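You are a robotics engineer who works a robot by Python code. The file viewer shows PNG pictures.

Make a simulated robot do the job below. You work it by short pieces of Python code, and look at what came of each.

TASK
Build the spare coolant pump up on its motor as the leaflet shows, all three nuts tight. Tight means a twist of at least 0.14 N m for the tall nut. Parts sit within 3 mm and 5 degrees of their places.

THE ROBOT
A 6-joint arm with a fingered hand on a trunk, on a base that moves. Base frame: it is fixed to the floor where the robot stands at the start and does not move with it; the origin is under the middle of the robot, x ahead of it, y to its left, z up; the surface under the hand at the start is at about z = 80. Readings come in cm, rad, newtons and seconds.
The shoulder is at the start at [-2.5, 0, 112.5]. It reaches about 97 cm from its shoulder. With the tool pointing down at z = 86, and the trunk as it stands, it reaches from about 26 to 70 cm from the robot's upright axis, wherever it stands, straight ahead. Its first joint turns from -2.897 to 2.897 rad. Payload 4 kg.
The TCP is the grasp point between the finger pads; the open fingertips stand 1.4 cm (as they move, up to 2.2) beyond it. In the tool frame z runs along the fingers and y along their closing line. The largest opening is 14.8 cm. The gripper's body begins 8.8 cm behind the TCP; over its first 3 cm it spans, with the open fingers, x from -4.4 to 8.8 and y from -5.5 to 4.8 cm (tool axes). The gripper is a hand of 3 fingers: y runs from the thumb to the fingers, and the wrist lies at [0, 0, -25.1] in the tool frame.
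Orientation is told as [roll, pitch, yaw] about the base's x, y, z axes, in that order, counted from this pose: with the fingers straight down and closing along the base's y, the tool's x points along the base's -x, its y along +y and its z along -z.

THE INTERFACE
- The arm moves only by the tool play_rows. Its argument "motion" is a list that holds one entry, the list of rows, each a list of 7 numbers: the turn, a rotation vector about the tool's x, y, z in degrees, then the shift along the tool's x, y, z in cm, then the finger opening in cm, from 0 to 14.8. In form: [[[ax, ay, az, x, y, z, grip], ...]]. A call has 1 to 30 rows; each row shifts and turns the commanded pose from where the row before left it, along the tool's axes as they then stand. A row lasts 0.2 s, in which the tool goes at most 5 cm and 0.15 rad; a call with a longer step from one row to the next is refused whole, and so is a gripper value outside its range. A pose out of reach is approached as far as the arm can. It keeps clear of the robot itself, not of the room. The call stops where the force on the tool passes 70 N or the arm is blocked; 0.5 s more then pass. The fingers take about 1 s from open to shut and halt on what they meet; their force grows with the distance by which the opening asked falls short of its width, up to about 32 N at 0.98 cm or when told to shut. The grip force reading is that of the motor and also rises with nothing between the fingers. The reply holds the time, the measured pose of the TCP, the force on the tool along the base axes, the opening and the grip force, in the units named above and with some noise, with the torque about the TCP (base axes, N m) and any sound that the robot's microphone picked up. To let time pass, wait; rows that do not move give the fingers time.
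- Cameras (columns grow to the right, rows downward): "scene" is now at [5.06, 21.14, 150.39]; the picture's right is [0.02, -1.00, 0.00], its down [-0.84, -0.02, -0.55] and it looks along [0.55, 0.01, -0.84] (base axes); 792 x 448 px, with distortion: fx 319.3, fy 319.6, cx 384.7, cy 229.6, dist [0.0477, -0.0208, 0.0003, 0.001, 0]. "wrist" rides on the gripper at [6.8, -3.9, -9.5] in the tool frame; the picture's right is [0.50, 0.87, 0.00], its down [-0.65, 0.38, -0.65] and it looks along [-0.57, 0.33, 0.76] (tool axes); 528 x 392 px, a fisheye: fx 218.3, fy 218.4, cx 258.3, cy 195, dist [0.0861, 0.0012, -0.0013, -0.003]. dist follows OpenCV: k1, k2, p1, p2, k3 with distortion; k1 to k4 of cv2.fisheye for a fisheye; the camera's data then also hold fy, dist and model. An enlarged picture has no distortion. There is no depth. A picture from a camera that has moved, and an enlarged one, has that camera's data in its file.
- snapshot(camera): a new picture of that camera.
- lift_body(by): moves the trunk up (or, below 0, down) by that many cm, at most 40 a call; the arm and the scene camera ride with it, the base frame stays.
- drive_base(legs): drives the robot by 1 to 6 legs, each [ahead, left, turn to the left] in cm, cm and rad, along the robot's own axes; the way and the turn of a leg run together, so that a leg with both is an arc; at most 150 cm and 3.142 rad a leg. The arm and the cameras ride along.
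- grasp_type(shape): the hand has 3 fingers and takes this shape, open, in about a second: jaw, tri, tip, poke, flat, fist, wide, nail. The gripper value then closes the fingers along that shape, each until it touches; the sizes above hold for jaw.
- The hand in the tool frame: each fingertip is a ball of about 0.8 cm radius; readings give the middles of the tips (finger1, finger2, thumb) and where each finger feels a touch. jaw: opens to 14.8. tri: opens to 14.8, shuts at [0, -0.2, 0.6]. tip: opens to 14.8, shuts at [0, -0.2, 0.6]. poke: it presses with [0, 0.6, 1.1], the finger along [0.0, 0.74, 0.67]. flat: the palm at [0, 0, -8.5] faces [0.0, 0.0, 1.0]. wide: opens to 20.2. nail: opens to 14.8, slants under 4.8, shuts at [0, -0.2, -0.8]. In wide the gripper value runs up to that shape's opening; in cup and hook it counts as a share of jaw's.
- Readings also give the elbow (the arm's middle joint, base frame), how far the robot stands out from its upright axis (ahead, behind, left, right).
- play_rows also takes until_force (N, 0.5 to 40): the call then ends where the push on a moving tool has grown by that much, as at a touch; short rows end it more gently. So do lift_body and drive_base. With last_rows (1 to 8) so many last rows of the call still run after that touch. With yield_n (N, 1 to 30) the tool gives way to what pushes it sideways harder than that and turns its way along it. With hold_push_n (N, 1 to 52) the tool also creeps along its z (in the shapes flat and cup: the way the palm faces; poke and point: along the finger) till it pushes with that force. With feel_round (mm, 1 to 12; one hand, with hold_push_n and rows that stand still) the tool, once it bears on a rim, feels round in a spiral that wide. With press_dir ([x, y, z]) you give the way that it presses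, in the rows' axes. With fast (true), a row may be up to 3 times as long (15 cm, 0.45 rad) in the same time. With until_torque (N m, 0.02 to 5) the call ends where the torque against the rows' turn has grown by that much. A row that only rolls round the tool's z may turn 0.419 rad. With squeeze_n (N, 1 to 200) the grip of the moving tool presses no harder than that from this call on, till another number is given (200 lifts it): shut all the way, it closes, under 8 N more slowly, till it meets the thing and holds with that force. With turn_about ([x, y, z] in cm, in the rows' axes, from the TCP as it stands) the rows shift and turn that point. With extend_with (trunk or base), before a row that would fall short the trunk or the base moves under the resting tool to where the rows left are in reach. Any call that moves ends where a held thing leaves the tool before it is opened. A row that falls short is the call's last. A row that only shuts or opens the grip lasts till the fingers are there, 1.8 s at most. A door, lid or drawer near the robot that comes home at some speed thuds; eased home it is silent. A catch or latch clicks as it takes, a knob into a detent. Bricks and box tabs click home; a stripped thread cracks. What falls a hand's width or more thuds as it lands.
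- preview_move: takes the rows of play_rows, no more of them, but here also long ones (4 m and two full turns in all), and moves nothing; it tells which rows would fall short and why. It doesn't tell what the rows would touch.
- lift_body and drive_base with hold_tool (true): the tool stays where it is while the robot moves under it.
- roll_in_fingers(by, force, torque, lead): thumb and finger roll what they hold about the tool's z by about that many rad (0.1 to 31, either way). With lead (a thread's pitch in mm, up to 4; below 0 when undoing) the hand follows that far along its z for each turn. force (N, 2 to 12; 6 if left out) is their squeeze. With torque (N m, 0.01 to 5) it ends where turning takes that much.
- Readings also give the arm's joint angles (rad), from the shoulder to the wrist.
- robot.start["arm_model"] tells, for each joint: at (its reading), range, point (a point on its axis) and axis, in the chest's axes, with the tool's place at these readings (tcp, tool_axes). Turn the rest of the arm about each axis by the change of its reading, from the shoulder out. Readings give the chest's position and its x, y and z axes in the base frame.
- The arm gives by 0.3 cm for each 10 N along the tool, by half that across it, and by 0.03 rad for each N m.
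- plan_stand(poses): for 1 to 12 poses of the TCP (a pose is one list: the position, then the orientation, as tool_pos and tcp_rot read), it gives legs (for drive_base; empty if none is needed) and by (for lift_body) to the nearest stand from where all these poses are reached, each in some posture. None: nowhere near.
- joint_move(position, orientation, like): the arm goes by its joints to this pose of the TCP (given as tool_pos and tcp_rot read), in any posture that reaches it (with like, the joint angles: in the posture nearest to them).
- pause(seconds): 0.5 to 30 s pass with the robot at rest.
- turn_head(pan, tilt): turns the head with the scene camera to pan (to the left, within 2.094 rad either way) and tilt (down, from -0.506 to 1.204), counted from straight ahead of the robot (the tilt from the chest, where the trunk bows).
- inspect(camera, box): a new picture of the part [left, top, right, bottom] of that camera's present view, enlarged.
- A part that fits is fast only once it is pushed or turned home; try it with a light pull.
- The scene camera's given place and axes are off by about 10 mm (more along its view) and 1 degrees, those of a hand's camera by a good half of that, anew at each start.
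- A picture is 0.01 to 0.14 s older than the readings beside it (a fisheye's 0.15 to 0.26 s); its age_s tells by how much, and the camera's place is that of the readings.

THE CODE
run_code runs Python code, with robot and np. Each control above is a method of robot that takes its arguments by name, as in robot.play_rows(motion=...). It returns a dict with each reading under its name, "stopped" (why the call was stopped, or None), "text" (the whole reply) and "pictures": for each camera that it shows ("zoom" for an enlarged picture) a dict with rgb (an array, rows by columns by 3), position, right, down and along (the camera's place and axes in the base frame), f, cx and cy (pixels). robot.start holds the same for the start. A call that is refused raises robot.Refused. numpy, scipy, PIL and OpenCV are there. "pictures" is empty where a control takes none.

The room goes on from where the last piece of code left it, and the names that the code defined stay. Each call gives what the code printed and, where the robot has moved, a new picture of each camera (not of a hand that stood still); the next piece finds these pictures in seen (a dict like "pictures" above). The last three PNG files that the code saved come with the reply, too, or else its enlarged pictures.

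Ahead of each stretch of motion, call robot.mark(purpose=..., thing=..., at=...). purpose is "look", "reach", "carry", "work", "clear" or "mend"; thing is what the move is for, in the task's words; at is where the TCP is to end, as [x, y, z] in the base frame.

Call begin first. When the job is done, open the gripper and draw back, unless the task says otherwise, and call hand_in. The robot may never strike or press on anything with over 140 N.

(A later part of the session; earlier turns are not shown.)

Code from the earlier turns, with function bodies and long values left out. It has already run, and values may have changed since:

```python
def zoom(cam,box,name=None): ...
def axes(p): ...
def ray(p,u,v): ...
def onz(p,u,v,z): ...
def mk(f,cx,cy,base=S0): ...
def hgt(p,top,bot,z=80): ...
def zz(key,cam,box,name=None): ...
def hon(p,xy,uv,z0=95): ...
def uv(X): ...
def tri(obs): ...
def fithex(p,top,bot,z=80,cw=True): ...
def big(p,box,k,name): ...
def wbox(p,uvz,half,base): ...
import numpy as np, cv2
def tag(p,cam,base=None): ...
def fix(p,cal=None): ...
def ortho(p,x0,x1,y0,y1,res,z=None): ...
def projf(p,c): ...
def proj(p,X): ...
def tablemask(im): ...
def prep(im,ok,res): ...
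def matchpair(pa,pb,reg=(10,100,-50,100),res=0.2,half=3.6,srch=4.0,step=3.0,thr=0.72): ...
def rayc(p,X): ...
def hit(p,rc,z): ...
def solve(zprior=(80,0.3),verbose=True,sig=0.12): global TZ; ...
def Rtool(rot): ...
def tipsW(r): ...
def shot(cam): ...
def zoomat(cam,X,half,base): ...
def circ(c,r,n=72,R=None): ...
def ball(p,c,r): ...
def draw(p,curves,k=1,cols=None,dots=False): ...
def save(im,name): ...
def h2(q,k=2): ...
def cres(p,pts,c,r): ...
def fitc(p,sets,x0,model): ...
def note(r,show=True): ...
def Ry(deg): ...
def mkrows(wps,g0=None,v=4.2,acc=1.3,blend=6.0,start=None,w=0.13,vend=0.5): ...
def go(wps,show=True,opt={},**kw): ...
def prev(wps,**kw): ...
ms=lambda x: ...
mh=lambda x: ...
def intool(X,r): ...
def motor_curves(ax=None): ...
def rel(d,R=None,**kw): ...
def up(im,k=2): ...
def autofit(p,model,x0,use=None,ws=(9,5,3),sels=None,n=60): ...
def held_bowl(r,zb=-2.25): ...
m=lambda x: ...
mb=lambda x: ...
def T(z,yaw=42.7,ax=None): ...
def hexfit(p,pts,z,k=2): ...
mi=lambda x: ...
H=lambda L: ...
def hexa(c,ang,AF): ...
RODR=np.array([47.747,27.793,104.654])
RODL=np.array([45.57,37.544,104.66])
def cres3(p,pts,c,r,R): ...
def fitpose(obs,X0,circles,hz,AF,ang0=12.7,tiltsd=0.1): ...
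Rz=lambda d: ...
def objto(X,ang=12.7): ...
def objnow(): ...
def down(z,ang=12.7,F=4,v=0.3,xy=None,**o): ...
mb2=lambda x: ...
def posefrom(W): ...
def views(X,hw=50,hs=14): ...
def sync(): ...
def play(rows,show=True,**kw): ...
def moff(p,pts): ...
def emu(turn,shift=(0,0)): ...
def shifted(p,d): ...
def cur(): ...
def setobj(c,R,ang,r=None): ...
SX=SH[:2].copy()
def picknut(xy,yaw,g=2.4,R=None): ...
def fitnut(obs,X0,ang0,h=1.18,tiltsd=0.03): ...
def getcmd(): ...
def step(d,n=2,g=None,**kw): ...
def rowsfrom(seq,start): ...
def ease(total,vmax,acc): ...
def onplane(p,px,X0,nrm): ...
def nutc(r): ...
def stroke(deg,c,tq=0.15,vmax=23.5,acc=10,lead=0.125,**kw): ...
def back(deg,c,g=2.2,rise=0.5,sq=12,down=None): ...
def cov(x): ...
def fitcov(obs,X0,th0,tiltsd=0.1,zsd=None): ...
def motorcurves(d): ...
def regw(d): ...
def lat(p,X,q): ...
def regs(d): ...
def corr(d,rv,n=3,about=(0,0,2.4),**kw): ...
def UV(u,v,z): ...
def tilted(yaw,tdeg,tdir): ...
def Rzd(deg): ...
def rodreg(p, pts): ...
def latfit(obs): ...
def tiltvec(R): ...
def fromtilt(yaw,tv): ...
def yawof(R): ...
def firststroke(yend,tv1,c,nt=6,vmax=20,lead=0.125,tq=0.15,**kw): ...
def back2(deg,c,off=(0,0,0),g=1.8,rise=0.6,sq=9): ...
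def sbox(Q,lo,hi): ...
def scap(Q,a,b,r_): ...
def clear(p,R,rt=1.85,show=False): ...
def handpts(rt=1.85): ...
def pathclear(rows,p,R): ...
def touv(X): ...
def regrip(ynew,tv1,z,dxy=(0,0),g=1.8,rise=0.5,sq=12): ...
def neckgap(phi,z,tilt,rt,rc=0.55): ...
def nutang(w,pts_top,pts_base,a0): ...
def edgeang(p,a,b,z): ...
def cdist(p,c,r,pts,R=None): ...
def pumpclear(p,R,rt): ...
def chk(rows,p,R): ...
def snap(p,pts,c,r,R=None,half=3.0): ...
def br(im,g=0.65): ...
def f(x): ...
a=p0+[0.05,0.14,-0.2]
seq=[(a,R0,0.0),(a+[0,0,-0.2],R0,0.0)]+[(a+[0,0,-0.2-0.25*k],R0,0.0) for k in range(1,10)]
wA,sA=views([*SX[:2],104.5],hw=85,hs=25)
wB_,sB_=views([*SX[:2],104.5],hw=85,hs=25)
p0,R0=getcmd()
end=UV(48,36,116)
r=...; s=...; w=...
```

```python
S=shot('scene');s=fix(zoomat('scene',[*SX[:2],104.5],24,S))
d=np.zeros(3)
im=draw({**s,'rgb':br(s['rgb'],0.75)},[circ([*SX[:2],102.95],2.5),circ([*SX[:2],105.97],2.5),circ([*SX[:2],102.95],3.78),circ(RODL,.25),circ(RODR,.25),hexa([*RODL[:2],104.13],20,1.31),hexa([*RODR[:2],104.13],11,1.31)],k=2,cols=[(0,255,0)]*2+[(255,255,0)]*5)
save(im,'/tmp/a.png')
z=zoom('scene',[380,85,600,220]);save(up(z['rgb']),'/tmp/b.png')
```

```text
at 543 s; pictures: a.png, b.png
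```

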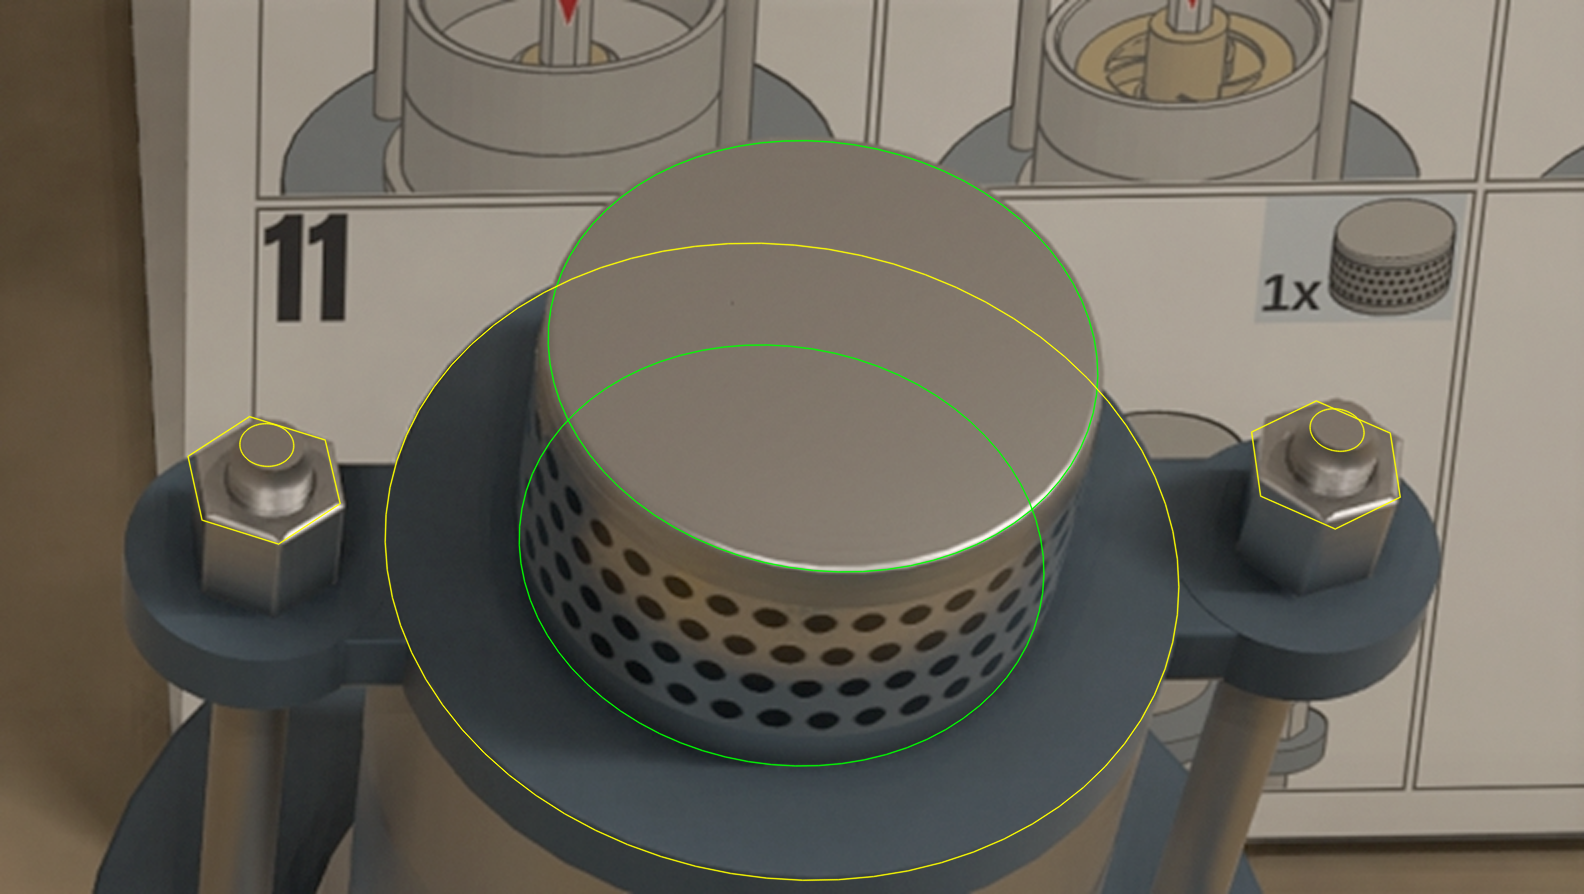

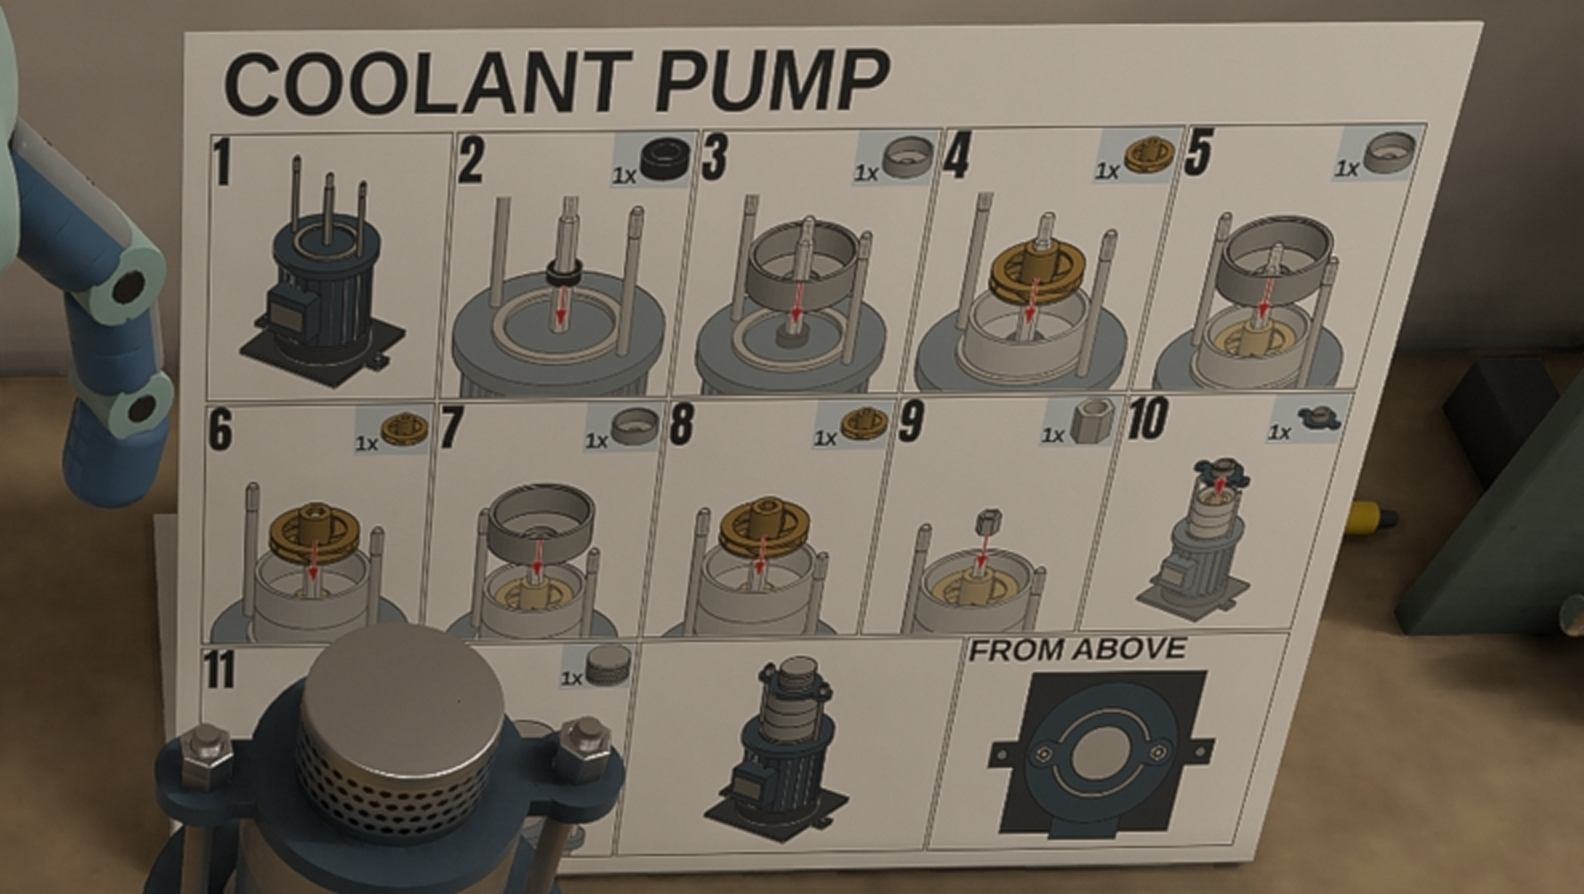

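Request:
hand_in()

```text
Handed in.
```

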